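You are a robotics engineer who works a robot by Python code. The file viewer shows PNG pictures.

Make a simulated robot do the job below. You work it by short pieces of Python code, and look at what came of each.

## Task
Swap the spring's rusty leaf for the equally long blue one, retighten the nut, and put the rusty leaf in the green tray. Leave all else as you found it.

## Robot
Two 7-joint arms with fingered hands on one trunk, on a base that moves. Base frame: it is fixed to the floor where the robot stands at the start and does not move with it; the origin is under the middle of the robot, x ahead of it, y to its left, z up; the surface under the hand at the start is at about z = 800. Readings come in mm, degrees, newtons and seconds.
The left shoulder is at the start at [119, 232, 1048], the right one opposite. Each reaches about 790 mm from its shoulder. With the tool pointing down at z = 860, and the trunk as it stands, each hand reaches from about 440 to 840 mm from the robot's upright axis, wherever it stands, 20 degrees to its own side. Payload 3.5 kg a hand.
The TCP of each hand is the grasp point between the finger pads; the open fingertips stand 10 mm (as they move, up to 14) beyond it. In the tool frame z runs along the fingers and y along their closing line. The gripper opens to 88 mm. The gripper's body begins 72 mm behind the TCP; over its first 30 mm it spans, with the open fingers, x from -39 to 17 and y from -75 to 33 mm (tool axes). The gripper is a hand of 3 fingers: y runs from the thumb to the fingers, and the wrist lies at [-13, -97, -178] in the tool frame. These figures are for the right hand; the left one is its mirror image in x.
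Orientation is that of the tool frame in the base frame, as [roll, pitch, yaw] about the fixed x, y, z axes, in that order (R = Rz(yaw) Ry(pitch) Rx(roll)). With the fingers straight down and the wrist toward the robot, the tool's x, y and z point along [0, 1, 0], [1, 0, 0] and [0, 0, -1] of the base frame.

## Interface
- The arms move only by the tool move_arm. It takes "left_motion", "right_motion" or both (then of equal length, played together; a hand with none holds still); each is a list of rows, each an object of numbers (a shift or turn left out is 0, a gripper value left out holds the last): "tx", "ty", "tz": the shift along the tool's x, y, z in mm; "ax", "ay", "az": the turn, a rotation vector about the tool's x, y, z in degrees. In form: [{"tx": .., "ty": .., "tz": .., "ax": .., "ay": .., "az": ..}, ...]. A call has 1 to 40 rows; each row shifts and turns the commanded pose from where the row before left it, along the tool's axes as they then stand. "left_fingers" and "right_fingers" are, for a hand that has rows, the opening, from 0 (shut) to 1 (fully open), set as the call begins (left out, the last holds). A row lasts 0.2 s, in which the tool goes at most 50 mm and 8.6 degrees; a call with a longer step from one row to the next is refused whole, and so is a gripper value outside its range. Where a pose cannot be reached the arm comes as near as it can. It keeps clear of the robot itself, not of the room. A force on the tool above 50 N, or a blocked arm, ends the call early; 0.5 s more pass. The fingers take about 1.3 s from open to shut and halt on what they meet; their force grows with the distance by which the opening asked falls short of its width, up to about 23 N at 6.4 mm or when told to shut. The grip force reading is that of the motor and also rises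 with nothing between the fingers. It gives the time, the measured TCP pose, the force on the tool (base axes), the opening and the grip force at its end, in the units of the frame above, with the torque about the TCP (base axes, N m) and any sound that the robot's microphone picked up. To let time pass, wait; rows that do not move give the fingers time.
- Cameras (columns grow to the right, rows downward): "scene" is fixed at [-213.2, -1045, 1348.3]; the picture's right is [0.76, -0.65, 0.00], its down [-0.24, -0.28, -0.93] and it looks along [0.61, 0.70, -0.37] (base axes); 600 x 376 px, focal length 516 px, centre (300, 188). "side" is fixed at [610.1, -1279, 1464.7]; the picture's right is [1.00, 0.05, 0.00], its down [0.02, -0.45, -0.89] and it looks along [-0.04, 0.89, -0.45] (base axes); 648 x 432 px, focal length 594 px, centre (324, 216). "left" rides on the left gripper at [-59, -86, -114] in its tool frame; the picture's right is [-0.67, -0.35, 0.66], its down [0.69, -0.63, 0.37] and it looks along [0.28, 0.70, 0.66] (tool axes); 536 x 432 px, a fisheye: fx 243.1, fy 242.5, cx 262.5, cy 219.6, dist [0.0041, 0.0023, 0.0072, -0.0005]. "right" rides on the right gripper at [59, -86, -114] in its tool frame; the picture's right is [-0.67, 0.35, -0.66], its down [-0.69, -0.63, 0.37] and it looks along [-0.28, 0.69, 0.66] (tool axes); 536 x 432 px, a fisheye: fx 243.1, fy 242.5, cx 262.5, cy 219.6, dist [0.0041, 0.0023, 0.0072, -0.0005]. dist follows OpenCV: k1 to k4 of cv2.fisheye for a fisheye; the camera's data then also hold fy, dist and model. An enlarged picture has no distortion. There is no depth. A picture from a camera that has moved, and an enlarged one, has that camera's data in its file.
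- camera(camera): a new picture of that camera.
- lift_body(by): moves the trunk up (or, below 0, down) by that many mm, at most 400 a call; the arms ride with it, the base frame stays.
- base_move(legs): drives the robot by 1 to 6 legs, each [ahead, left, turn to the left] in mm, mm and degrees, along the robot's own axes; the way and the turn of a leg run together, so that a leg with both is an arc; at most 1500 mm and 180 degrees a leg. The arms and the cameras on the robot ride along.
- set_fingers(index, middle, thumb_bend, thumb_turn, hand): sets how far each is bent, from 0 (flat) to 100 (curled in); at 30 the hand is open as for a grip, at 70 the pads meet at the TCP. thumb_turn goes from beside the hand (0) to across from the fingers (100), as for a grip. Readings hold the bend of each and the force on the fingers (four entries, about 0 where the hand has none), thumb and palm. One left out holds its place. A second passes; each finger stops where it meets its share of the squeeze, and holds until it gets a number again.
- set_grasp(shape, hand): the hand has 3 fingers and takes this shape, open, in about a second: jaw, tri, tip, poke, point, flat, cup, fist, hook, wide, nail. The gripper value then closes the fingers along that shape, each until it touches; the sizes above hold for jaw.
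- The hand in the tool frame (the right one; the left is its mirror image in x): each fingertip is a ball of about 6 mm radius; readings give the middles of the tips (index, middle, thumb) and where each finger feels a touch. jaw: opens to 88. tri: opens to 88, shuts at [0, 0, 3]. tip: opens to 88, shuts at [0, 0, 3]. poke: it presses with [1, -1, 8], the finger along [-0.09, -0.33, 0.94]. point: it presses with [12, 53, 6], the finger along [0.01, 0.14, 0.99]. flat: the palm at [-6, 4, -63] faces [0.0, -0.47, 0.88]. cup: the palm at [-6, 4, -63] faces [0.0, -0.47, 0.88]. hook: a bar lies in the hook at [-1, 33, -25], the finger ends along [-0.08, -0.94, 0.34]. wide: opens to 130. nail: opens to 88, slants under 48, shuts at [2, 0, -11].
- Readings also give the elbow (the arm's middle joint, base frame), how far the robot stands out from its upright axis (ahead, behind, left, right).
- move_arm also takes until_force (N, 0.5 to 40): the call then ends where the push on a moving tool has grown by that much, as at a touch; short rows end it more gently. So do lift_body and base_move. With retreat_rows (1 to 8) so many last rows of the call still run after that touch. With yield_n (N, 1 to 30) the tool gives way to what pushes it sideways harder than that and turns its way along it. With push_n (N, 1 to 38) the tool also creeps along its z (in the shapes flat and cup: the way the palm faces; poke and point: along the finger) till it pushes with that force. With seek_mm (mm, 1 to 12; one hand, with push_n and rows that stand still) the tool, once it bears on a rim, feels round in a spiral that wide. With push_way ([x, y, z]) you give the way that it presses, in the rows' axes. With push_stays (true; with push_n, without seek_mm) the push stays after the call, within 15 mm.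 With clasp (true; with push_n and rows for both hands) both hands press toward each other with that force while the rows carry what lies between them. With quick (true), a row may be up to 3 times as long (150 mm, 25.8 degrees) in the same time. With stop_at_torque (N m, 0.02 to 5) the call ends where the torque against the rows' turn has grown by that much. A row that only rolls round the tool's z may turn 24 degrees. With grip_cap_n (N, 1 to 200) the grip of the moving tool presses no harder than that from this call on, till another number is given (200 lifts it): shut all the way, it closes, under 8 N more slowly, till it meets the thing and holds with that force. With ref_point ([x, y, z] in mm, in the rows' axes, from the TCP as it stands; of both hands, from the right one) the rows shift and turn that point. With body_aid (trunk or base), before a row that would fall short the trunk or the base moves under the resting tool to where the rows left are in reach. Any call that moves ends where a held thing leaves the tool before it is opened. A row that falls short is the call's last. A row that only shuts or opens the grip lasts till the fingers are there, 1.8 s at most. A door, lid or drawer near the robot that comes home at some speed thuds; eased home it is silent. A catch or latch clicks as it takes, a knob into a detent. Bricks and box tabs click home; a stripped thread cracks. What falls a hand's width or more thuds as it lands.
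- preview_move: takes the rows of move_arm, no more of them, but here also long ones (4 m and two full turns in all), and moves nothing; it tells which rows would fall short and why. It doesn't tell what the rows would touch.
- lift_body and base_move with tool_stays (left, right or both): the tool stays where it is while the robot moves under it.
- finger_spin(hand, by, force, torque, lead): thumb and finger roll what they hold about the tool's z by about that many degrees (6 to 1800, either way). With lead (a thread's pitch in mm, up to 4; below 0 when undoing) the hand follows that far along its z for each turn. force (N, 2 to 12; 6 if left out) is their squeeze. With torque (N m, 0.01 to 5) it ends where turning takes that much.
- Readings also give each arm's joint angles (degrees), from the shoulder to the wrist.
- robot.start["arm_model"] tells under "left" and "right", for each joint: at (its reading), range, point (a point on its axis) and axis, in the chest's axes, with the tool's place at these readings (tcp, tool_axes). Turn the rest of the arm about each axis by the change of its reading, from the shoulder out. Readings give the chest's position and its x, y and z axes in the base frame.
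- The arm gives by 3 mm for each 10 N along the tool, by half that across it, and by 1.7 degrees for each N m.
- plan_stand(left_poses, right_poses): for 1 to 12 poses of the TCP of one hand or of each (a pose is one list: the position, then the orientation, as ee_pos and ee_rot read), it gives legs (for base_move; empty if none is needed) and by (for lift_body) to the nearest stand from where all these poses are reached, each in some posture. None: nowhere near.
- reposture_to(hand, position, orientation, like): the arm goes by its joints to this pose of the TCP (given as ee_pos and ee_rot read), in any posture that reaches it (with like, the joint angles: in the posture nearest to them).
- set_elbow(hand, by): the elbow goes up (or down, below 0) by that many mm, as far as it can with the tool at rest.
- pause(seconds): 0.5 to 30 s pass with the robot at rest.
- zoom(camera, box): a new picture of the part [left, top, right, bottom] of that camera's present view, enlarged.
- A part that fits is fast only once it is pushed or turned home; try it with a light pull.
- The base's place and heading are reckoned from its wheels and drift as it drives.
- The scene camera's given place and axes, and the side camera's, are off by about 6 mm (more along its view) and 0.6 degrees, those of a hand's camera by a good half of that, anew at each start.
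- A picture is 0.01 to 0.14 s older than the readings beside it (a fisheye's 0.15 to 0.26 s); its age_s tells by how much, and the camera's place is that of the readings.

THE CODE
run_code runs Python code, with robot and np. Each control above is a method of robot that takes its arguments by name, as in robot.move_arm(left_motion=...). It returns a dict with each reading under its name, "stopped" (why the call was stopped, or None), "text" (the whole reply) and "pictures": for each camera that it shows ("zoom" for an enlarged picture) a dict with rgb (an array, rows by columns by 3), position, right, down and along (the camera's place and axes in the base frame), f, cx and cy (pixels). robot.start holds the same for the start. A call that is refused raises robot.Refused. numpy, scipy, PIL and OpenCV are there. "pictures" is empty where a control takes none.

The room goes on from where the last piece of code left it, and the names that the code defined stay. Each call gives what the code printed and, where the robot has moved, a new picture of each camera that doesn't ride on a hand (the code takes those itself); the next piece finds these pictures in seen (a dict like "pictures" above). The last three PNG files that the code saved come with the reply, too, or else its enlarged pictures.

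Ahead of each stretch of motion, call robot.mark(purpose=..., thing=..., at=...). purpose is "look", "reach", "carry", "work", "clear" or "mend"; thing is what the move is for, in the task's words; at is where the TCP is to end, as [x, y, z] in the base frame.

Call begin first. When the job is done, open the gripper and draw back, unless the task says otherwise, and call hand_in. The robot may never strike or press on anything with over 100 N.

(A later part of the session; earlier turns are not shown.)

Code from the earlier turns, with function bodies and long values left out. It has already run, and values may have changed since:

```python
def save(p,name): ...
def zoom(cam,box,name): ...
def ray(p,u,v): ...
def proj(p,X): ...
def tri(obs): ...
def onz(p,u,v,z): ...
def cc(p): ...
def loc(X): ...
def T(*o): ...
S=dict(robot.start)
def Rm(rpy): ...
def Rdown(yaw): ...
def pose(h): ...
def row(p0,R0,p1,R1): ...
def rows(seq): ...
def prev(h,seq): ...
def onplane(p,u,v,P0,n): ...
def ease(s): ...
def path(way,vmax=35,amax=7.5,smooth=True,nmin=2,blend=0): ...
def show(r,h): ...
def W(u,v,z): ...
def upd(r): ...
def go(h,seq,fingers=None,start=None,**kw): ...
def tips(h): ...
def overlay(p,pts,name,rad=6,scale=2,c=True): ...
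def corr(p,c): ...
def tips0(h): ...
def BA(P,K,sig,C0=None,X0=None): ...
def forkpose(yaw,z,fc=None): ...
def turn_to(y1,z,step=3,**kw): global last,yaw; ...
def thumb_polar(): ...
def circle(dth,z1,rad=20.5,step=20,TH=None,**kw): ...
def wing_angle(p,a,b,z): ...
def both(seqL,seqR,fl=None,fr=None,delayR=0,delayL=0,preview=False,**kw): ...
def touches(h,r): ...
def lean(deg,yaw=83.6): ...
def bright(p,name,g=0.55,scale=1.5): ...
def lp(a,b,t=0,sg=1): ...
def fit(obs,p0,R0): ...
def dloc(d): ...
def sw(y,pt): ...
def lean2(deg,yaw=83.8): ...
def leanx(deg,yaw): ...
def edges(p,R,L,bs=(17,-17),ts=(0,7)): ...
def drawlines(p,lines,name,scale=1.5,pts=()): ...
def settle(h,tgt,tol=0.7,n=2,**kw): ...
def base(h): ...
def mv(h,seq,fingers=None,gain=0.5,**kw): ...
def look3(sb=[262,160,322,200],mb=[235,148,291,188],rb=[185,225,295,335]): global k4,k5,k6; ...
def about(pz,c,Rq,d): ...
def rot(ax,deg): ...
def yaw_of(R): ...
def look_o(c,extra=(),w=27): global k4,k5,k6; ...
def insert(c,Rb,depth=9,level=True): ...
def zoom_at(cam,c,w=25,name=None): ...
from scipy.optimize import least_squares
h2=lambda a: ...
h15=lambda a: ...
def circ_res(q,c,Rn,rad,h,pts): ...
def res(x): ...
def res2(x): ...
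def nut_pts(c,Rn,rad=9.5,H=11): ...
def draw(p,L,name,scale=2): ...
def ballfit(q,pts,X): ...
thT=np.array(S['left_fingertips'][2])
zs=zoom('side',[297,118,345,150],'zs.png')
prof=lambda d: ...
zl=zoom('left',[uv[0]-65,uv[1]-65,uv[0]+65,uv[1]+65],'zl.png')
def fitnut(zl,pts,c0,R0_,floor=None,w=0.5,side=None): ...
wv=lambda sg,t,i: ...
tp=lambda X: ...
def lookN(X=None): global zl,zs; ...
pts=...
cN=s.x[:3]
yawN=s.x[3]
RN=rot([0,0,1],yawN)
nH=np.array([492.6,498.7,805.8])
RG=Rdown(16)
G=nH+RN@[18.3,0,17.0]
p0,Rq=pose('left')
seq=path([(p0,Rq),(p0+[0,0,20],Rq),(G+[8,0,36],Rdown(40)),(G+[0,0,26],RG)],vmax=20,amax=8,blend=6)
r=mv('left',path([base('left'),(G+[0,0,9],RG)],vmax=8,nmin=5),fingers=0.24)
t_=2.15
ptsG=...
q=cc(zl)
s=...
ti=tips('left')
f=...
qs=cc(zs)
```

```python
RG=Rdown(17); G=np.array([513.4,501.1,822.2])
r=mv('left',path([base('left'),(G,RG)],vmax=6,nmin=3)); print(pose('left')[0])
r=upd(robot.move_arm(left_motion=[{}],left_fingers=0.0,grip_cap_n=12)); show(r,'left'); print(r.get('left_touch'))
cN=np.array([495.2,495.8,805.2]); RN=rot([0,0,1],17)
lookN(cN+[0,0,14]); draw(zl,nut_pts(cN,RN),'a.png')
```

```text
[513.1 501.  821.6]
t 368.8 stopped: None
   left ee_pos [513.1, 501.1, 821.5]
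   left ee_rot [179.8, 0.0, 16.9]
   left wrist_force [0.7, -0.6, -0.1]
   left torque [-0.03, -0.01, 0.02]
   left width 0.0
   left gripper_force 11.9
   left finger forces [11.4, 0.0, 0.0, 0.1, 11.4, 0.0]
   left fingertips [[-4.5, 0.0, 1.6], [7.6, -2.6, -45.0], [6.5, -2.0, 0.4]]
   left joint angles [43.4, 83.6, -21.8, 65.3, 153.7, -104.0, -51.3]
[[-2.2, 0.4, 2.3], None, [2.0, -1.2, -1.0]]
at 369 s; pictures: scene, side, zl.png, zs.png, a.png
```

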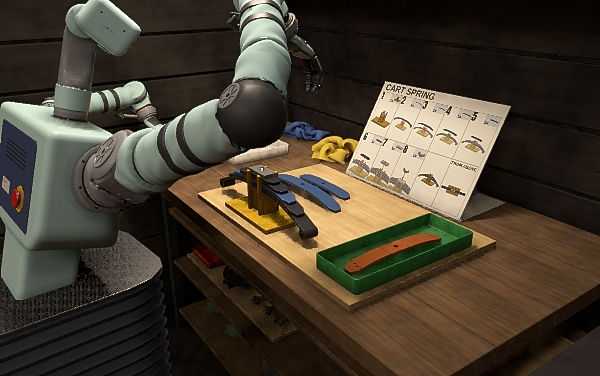

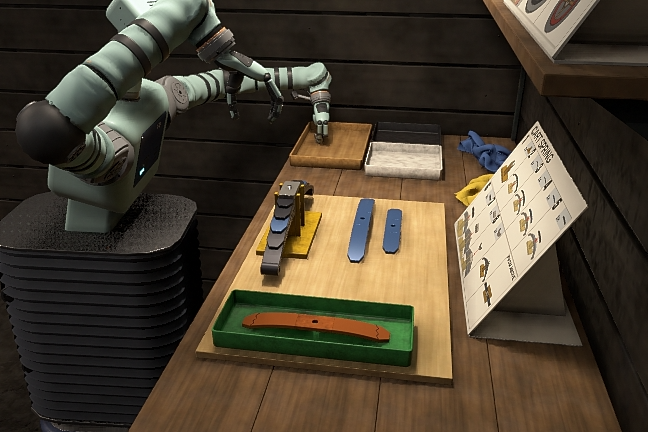

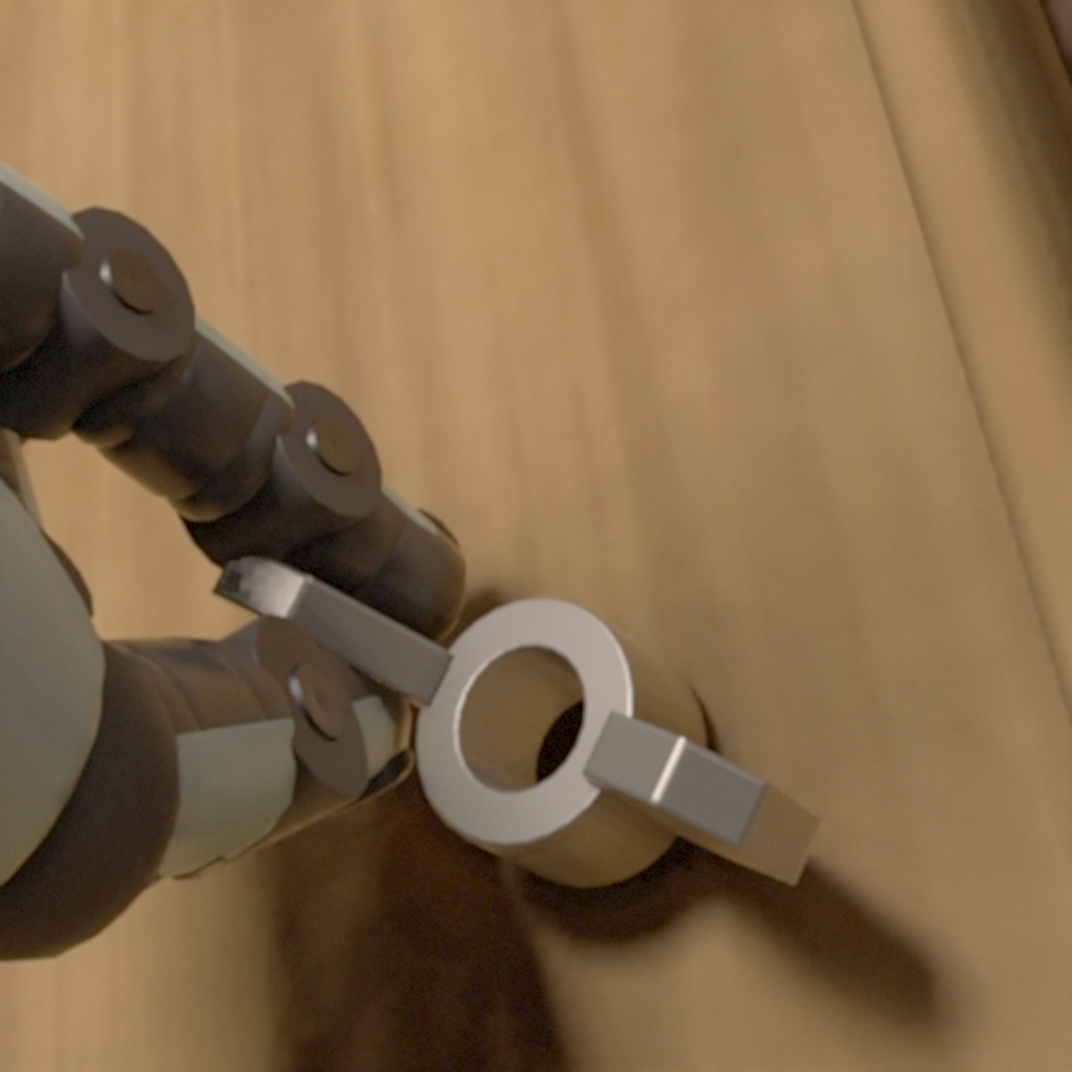

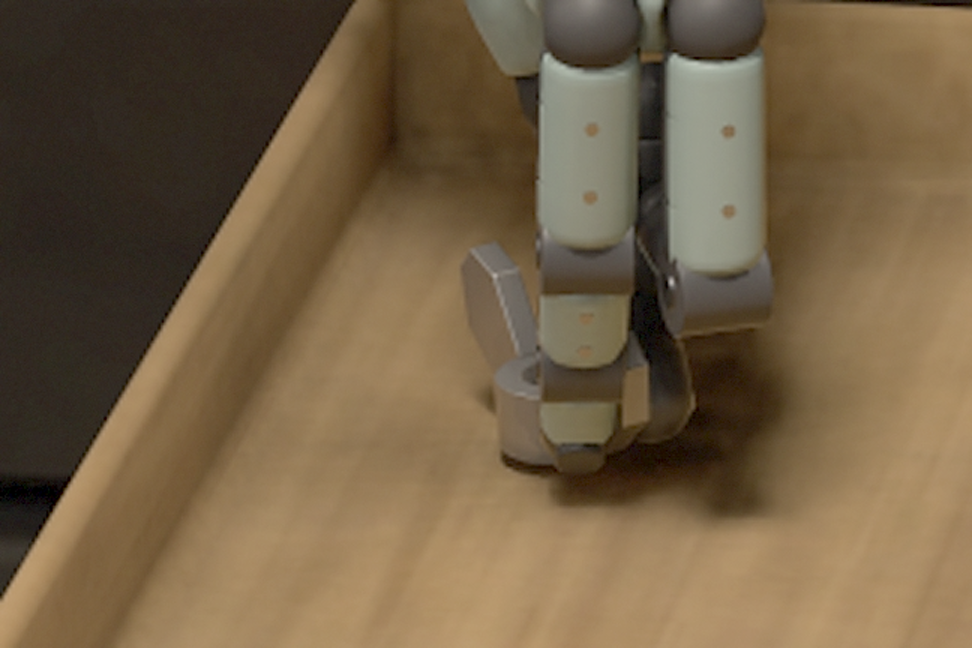

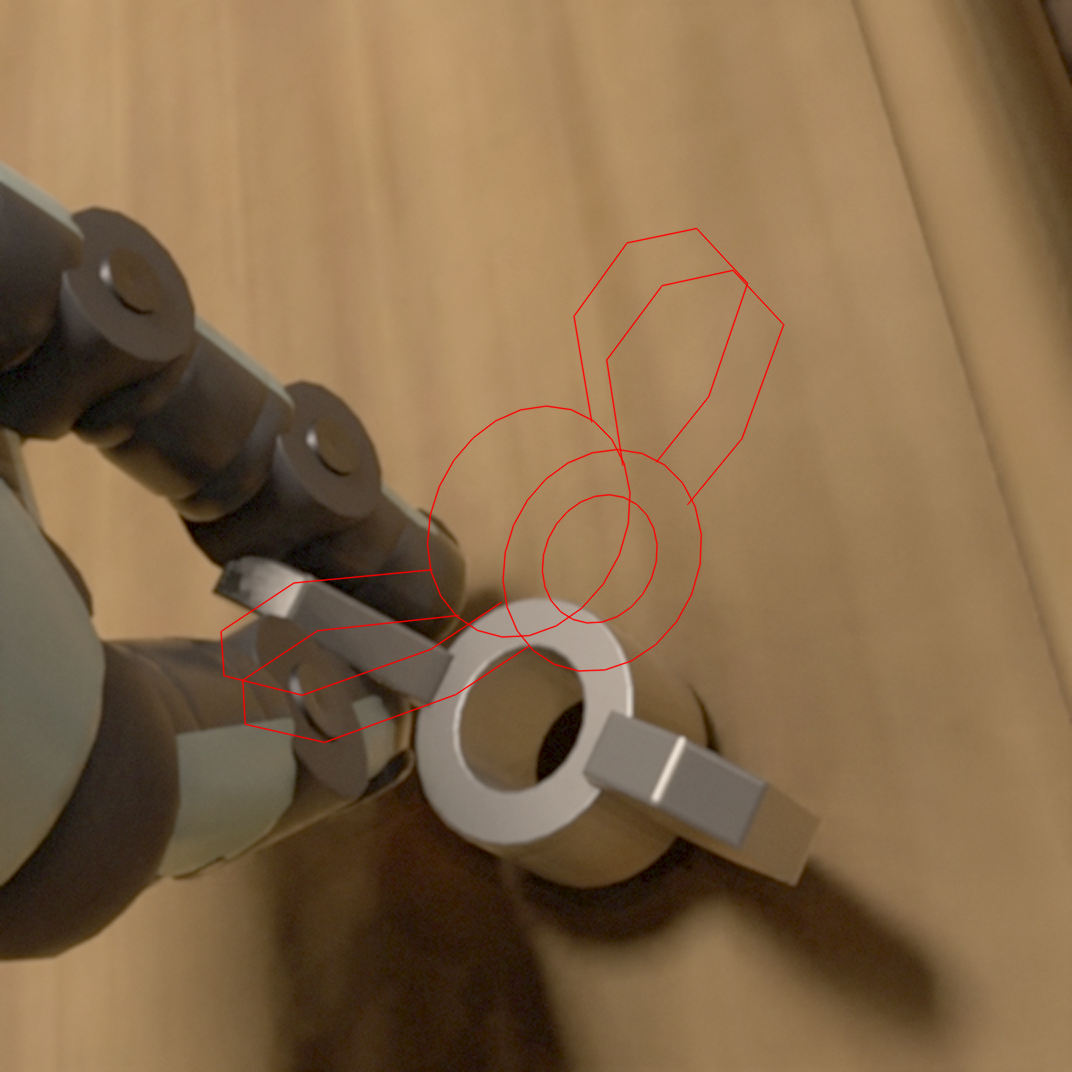

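```python
r=upd(robot.move_arm(left_motion=[{},{},{}],grip_cap_n=3)); show(r,'left'); print(r.get('left_touch'),r.get('heard'))
lookN(cN+[6,6,14])
```

```text
t 369.9 stopped: None
   left ee_pos [513.1, 501.1, 821.6]
   left ee_rot [179.8, 0.0, 16.9]
   left wrist_force [0.0, -0.3, -0.3]
   left torque [0.0, 0.0, 0.0]
   left width 0.0
   left gripper_force 3.8
   left finger forces [7.0, 0.0, 0.0, 0.1, 7.0, 0.0]
   left fingertips [[-1.7, 2.3, 3.1], [6.5, -0.9, -47.0], [7.0, -6.4, 0.4]]
   left joint angles [43.4, 83.6, -21.8, 65.3, 153.7, -104.0, -51.3]
[[0.7, -0.5, 2.9], None, [3.3, -3.0, 1.8]] None
at 370 s; pictures: scene, side, zl.png, zs.png
```

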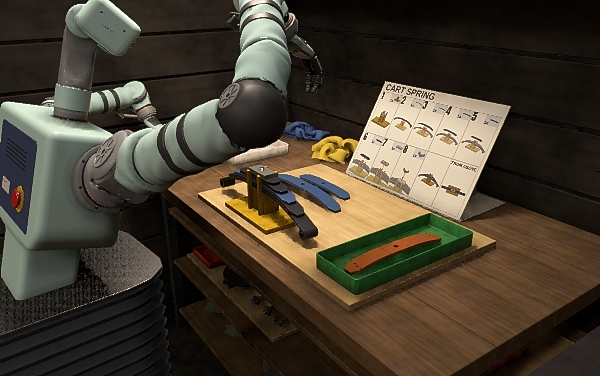

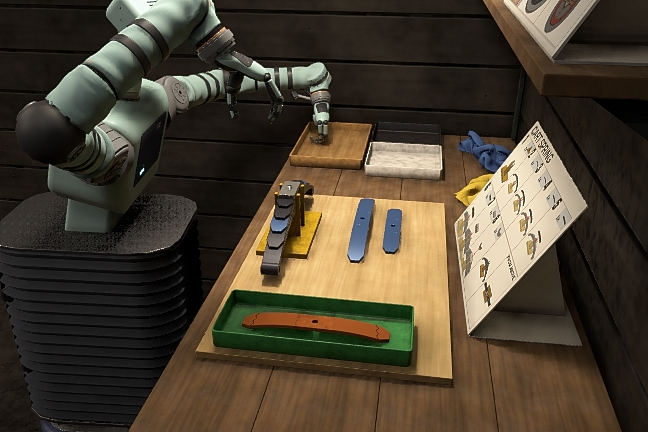

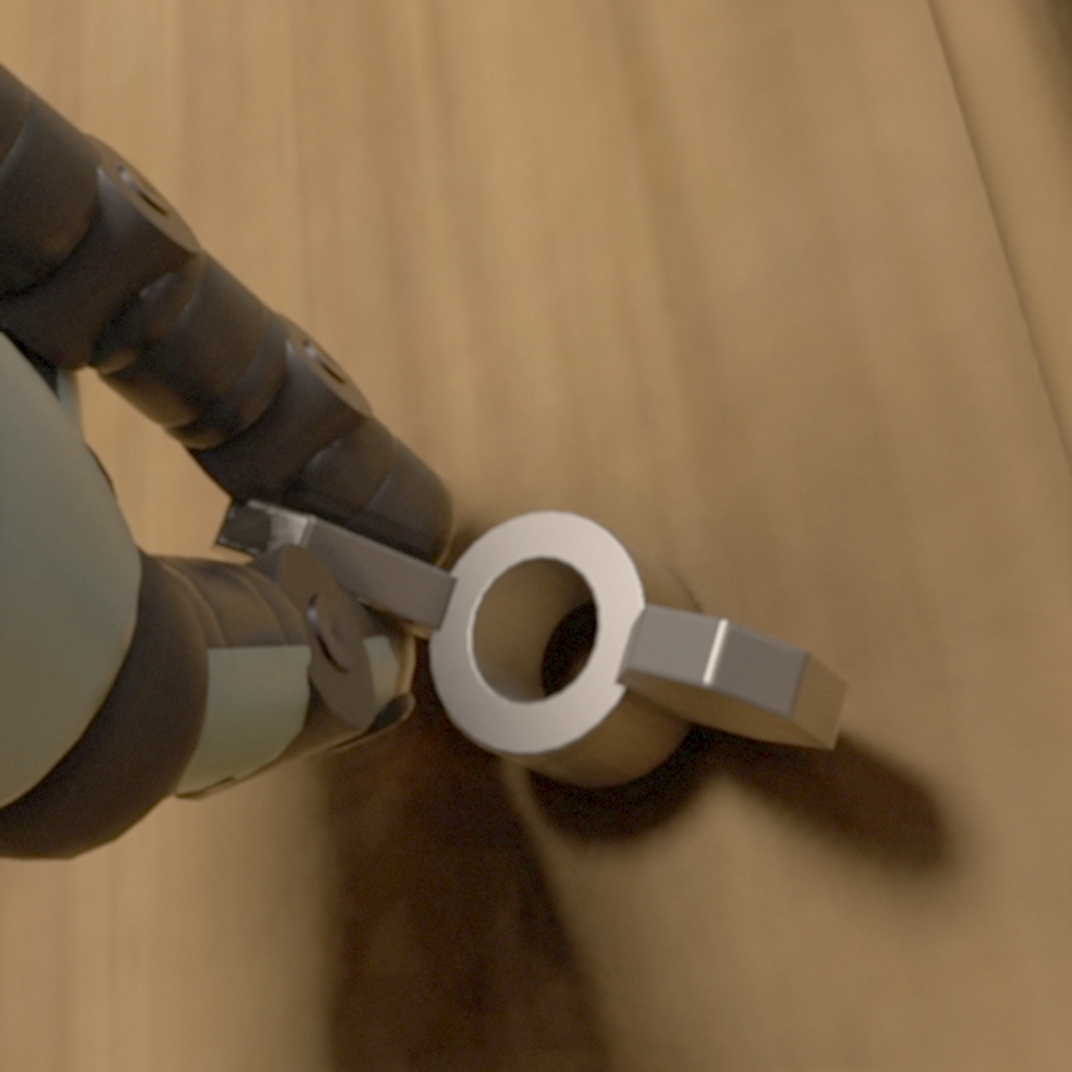

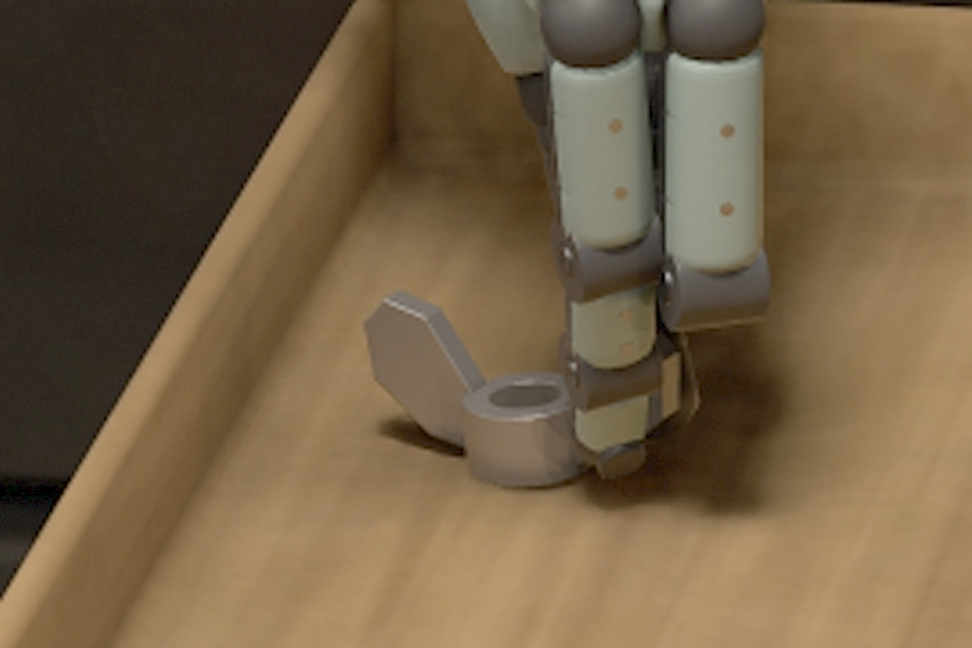

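```python
r=upd(robot.move_arm(left_motion=[{}],left_fingers=0.42)); show(r,'left'); print(r.get('left_touch'),r.get('heard'))
lookN(cN+[3,3,14])
print(robot.start['arm_model']['left'] if 0 else [ (j['range']) for j in robot.start['arm_model']['left']['joints']] if 'joints' in robot.start['arm_model']['left'] else robot.start['arm_model']['left'].keys())
```

```text
t 371.4 stopped: None
   left ee_pos [513.1, 501.1, 821.6]
   left ee_rot [179.8, 0.0, 16.9]
   left wrist_force [-0.2, -0.1, 0.1]
   left torque [0.0, 0.0, -0.01]
   left width 37.3
   left gripper_force 0.0
   left finger forces [0.0, 0.0, 0.0, 0.0, 0.0, 0.1]
   left fingertips [[0.0, 24.9, 2.8], [7.0, -2.3, -39.9], [0.8, -26.1, 1.2]]
   left joint angles [43.5, 83.6, -21.8, 65.3, 153.7, -104.0, -51.3]
None None
dict_keys(['at', 'range', 'point', 'axis', 'slides', 'tcp', 'tool_axes'])
at 371 s; pictures: scene, side, zl.png, zs.png
```

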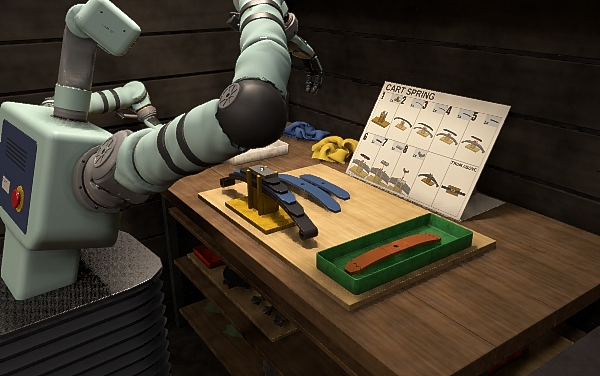

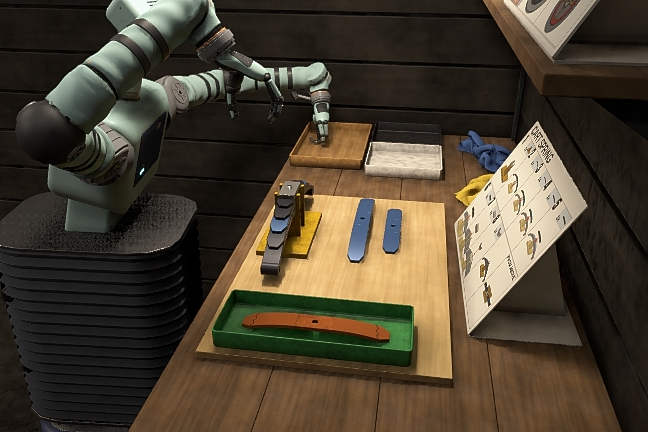

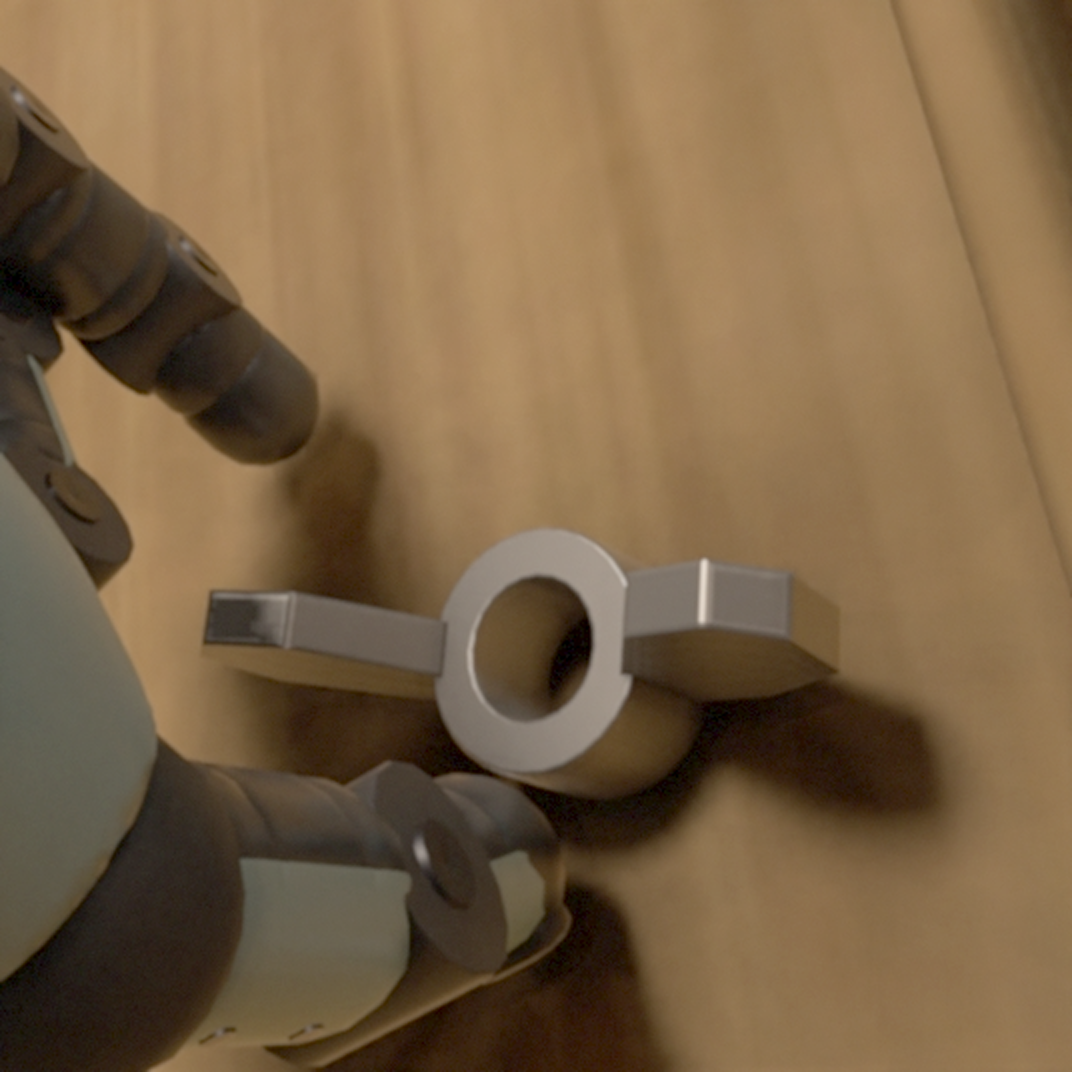

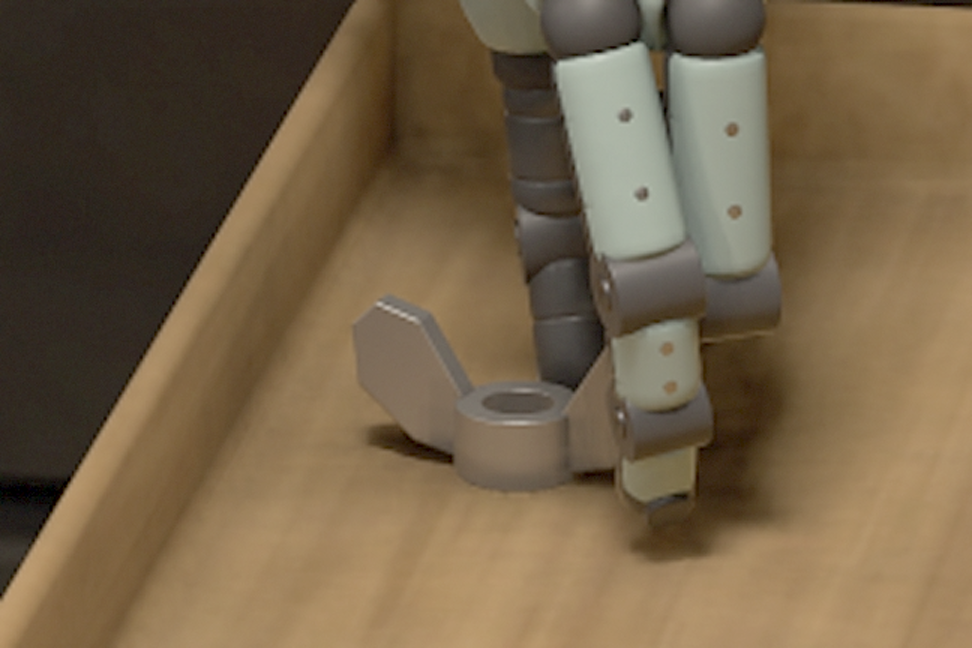

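```python
ptsG=[((0,0,11),(532,649)),(wv(-1,t_,4),(625,637)),(wv(-1,t_,3),(705,626)),(wv(-1,t_,2),(789,640)),(wv(-1,t_,1),(838,671)),(wv(-1,-t_,4),(627,574)),(wv(-1,-t_,3),(705,560)),(wv(-1,-t_,2),(790,573)),
 (wv(1,t_,4),(287,648)),(wv(1,t_,3),(203,643)),(wv(1,-t_,4),(293,593)),(wv(1,-t_,3),(210,590))]
q=cc(zl)
for fl in(None,805.2):
    def f(x):
        c=x[:3]; Rn=rot([0,0,1],x[3]); o=[]
        for X,p in ptsG: o+=list(proj(q,c+Rn@np.array(X,float))-h2(p))
        if fl: o.append(20*(c[2]-fl))
        return np.array(o)
    s=least_squares(f,[498,510,805,-20]); print(fl,s.x.round(1),np.sqrt(np.mean(s.fun**2)).round(2))
cN=s.x[:3]; yawN=s.x[3]; RN=rot([0,0,1],yawN)
ti=tips('left')
for X,P in((ti[0],[(215,447),(240,461),(268,464),(296,452),(314,428),(319,400),(311,374)]),(ti[2],[(490,777),(520,792),(547,818),(562,850),(566,880)])):
    d,rr,f=ballfit(q,[h2(p) for p in P],X); mm=d/rr*6; print(d.round(1),rr,f.round(1),'offset mm',(mm[0]*q['right']+mm[1]*q['down']).round(1))
print(robot.start['arm_model']['left']['range'])
for y in(0,-10,-20):
    print(y,prev('left',[(cN+[0,0,10],Rdown(y))])['text'][:200])
```

```text
None [500.9 509.2 804.9 -20.3] 0.92
805.2 [500.8 509.3 805.2 -20.3] 0.93
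[-4.   2.7] 32.87764876692535 [-1.7 -0.9  0.5  1.   0.4 -0.5 -2. ] offset mm [0.8 0.3 0.3]
[-3.3 -9.8] 42.209238376638154 [ 1.8 -0.8 -1.3 -0.4  1.7] offset mm [-0.3 -1.2  0.8]
[[-66.0, 170.0], [-23.0, 147.0], [-147.0, 147.0], [2.0, 144.0], [-164.0, 164.0], [-164.0, 164.0], [-172.0, 172.0]]
0 every row is in reach
left fingertips at the last pose, as now bent (base frame): [[501.0, 484.0, 812.0], [508.0, 512.0, 855.0], [502.0, 535.0, 813.0]]
-10 every row is in reach
left fingertips at the last pose, as now bent (base frame): [[497.0, 484.0, 812.0], [509.0, 511.0, 855.0], [507.0, 534.0, 813.0]]
-20 left hand would fall short: row 1 (row 1: joint 5 at its end (1 is at the shoulder); short by 1.0 mm and 5.0 degrees; another posture of the arm reaches the last pose; with body_aid the robot looks fo
at 371 s; pictures: scene, side
```

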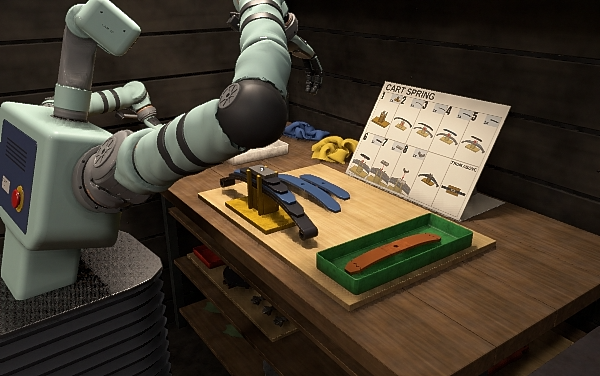

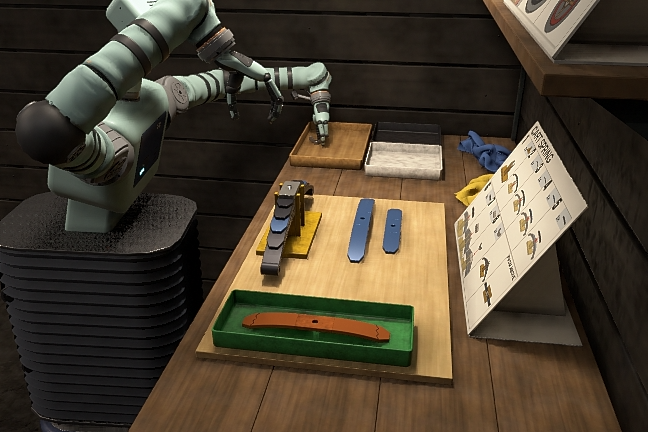

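```python
RG=Rdown(2); G=np.array([500.2,509.2,819.5])
robot.mark(purpose='mend',thing='the nut',at=[500.2,509.2,815.5])
r=mv('left',path([base('left'),(G+[0,0,1],RG)],vmax=8,amax=6,nmin=4)); print(pose('left')[0],S['left_ee_rot'])
r=mv('left',[(G+[0,0,-d],RG) for d in np.arange(0,8.1,1.0)],fingers=0.33,until_force=2); show(r,'left'); print(r.get('left_touch'),tips('left'))
lookN(cN+[0,0,10]); draw(zl,nut_pts(cN,RN),'a.png')
```

```text
[501.5 509.8 819.3] [-180.0, -0.2, 1.9]
t 374.2 stopped: stopped in row 6 (left hand): the force on the tool changed by as much as was asked; the commanded pose now lies on the row's line, as far along as the tool got
   left ee_pos [499.5, 508.5, 816.9]
   left ee_rot [-179.9, -0.1, 1.9]
   left wrist_force [0.3, 0.5, 1.3]
   left torque [0.04, 0.0, -0.02]
   left width 30.3
   left gripper_force 0.0
   left finger forces [0.6, 0.0, 0.1, 0.1, 0.6, 0.0]
   left fingertips [[-0.7, 20.7, 3.3], [7.0, -2.3, -39.9], [0.0, -20.6, 2.1]]
   left joint angles [48.7, 80.8, -24.5, 58.9, 159.5, -120.6, -56.9]
[[-2.3, 21.7, 9.7], None, [-3.1, -24.1, 9.4]] [array([499.49, 487.79, 813.56]), array([506.35, 510.96, 856.82]), array([498.82, 529.09, 814.84])]
at 374 s; pictures: scene, side, zl.png, zs.png, a.png
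```

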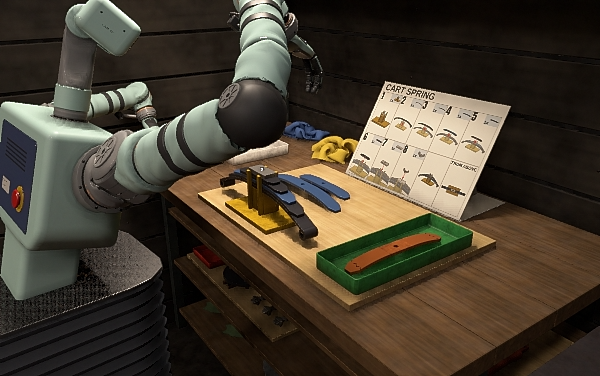

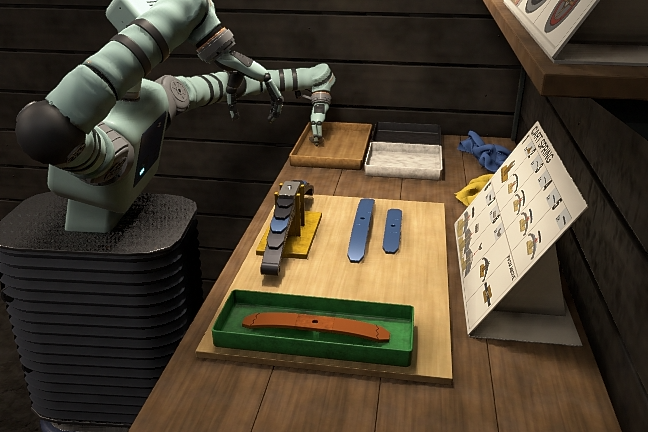

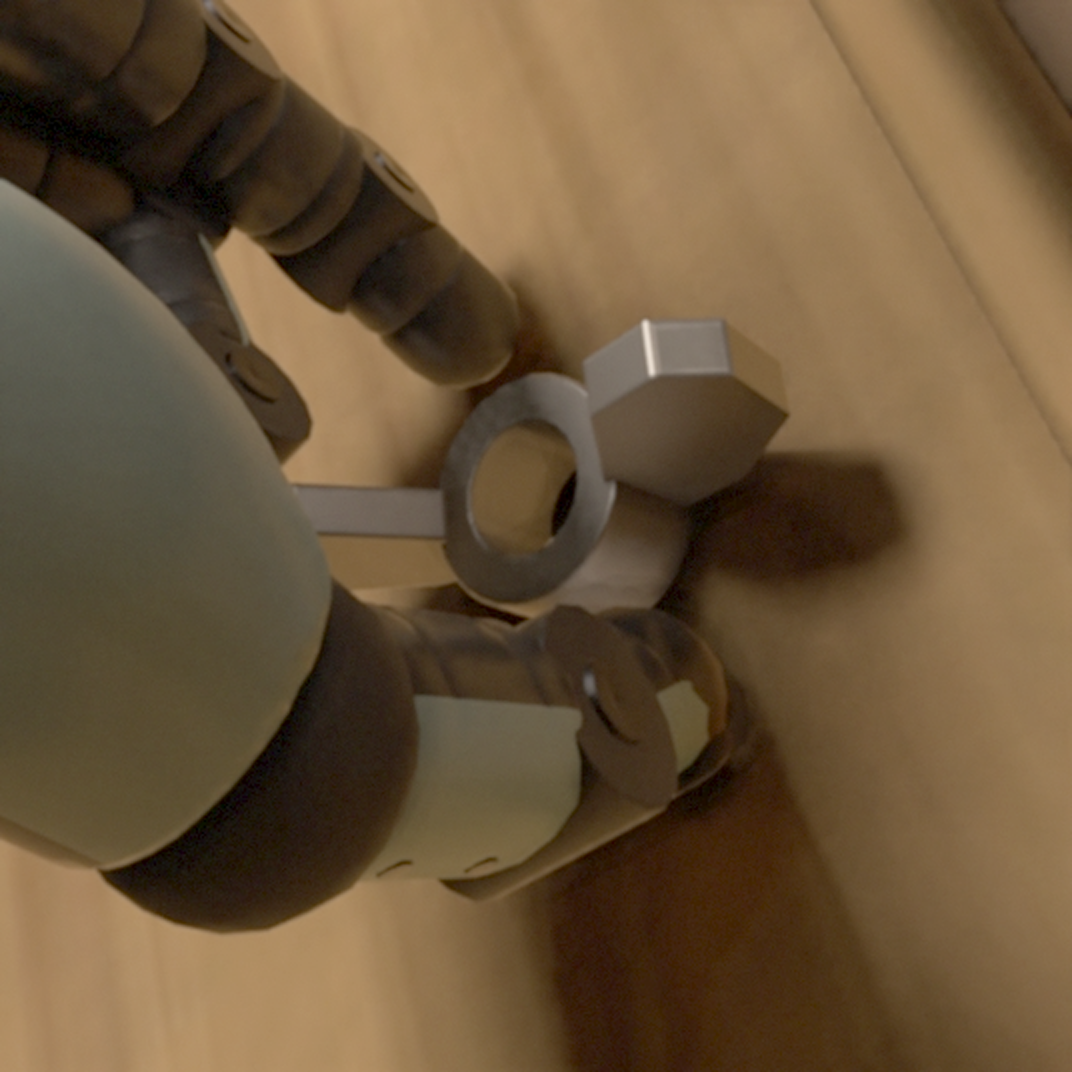

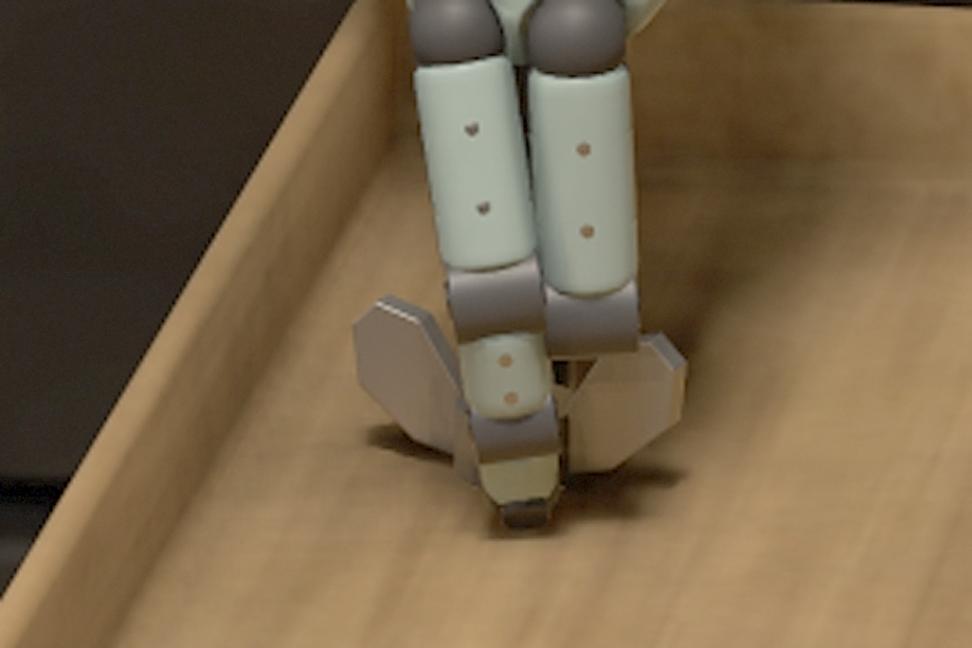

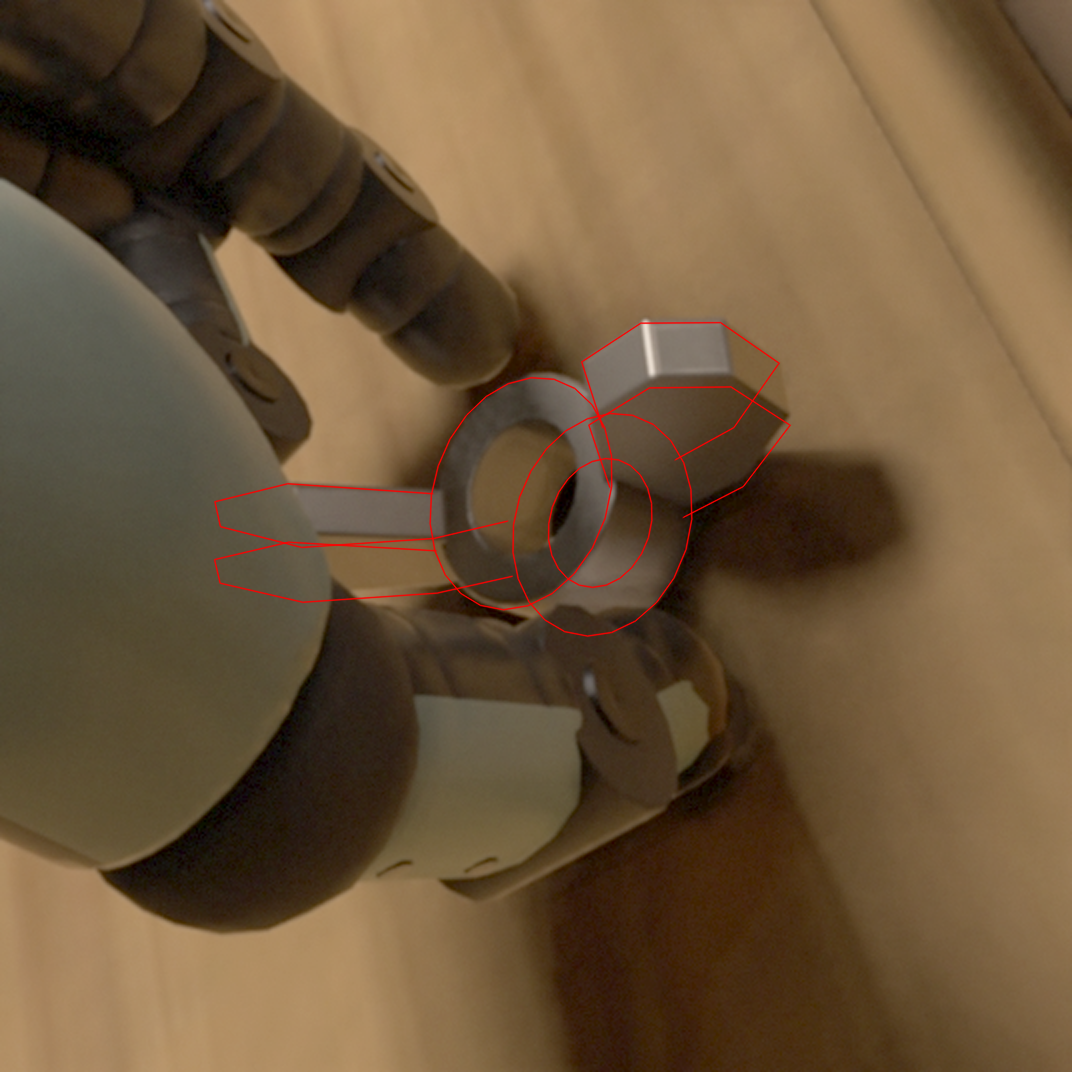

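```python
q=cc(zl); qs=cc(zs); ti=tips('left')
P15=lambda X:((proj(qs,X)+.5)*1.5-.5).round(1)
print('now index',P15(ti[0]),'thumb',P15(ti[2]),' prev index',P15([520.3,477.3,818.8]),'thumb',P15([506.3,526.3,820.4]),'hub top',P15(cN+[0,0,11]))
X,e=tri([(q,*h2((524,487))),(qs,*h15((514,401)))]); print(X.round(1),e)
for z in(816.2,818.3): print(z,onz(q,*h2((524,487)),z).round(1),onz(qs,*h15((514,401)),z).round(1))
for Xb,P in((ti[0],[(410,365),(435,382),(462,387),(490,378),(511,355),(519,325),(512,295)]),(ti[2],[(660,613),(690,628),(715,655),(726,690),(727,720)])):
    d,rr,f=ballfit(q,[h2(p) for p in P],Xb); mm=d/rr*6; print(d.round(1),rr,f.round(1),'ball',(Xb+mm[0]*q['right']+mm[1]*q['down']).round(1))
z2=zoom('side',[307,133,325,147],'b.png'); z2['cam']='side'; overlay(z2,[ti[0],ti[2]],'b.png',scale=2)
```

```text
now index [518.1 471. ] thumb [530.3 366.8]  prev index [656.6 463.9] thumb [579.2 338.3] hub top [535.6 403.7]
[498.6 510.  816.7] [1.11 1.11]
816.2 [500.1 509.5 816.2] [497.6 510.1 816.2]
818.3 [499.  511.  818.3] [497.9 504.3 818.3]
[-4.3  9.7] 33.2883149091462 [-1.8 -0.8  0.5  0.9  0.2 -0.7 -1.7] ball [501.2 488.7 813.4]
[2.9 3. ] 40.666830258092965 [ 1.2 -0.4 -0.8 -0.7  1.5] ball [498.8 529.5 814.4]
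at 374 s; pictures: b.png
```

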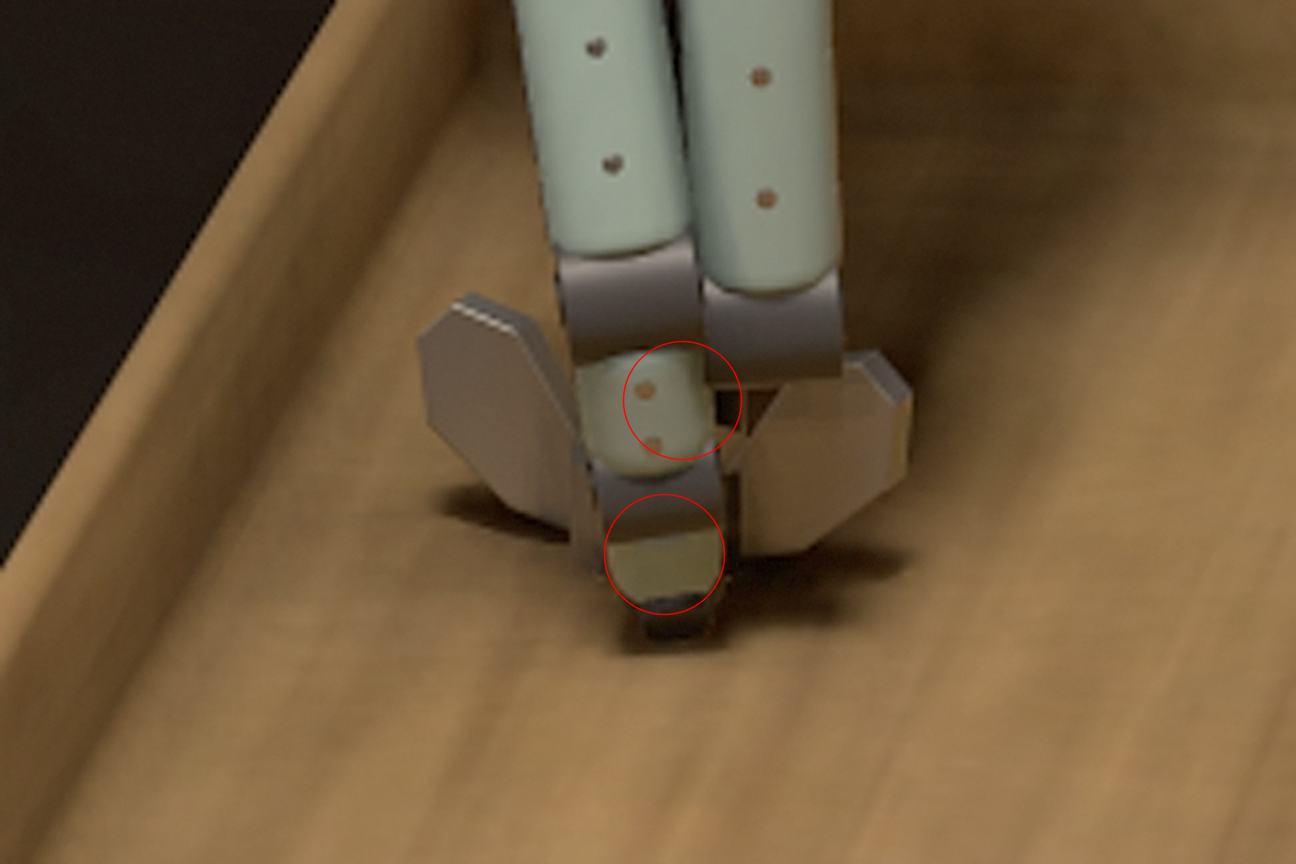

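```python
p0,Rq=pose('left')
r=go('left',[(p0+[-0.8,0.8,0.5],Rq),(p0+[-1.6,1.6,0.5],Rq)]); print(pose('left')[0],r['left_finger forces'])
if abs(pose('left')[0][0]-497.8)<1.0:
    r=upd(robot.move_arm(left_motion=[{}]*5,left_fingers=0.0,grip_cap_n=4.5,push_n=1)); 
show(r,'left'); print(r.get('left_touch'),tips('left'))
cN=np.array([498.3,510.5,807.2])
lookN(cN+[0,0,10]); draw(zl,nut_pts(cN,RN),'a.png')
```

```text
[497.7 509.9 818.5] [0.1, 0.1, 0.0, 0.0, 0.0, 0.0]
t 377.4 stopped: None
   left ee_pos [497.9, 510.2, 818.2]
   left ee_rot [-179.9, -0.1, 1.9]
   left wrist_force [0.2, -0.2, 0.2]
   left torque [-0.02, -0.02, 0.0]
   left width 15.6
   left gripper_force 4.6
   left finger forces [4.0, 0.0, 0.1, 0.1, 3.9, 0.0]
   left fingertips [[-1.1, 13.4, 3.0], [7.8, -2.4, -47.4], [-0.1, -12.8, 2.2]]
   left joint angles [48.4, 81.1, -24.4, 59.0, 159.7, -120.7, -57.0]
[[1.2, 9.3, 2.2], None, [-0.4, -8.0, 2.7]] [array([497.25, 496.78, 815.17]), array([505.54, 512.77, 865.62]), array([497.38, 522.99, 816.02])]
at 377 s; pictures: scene, side, zl.png, zs.png, a.png
```

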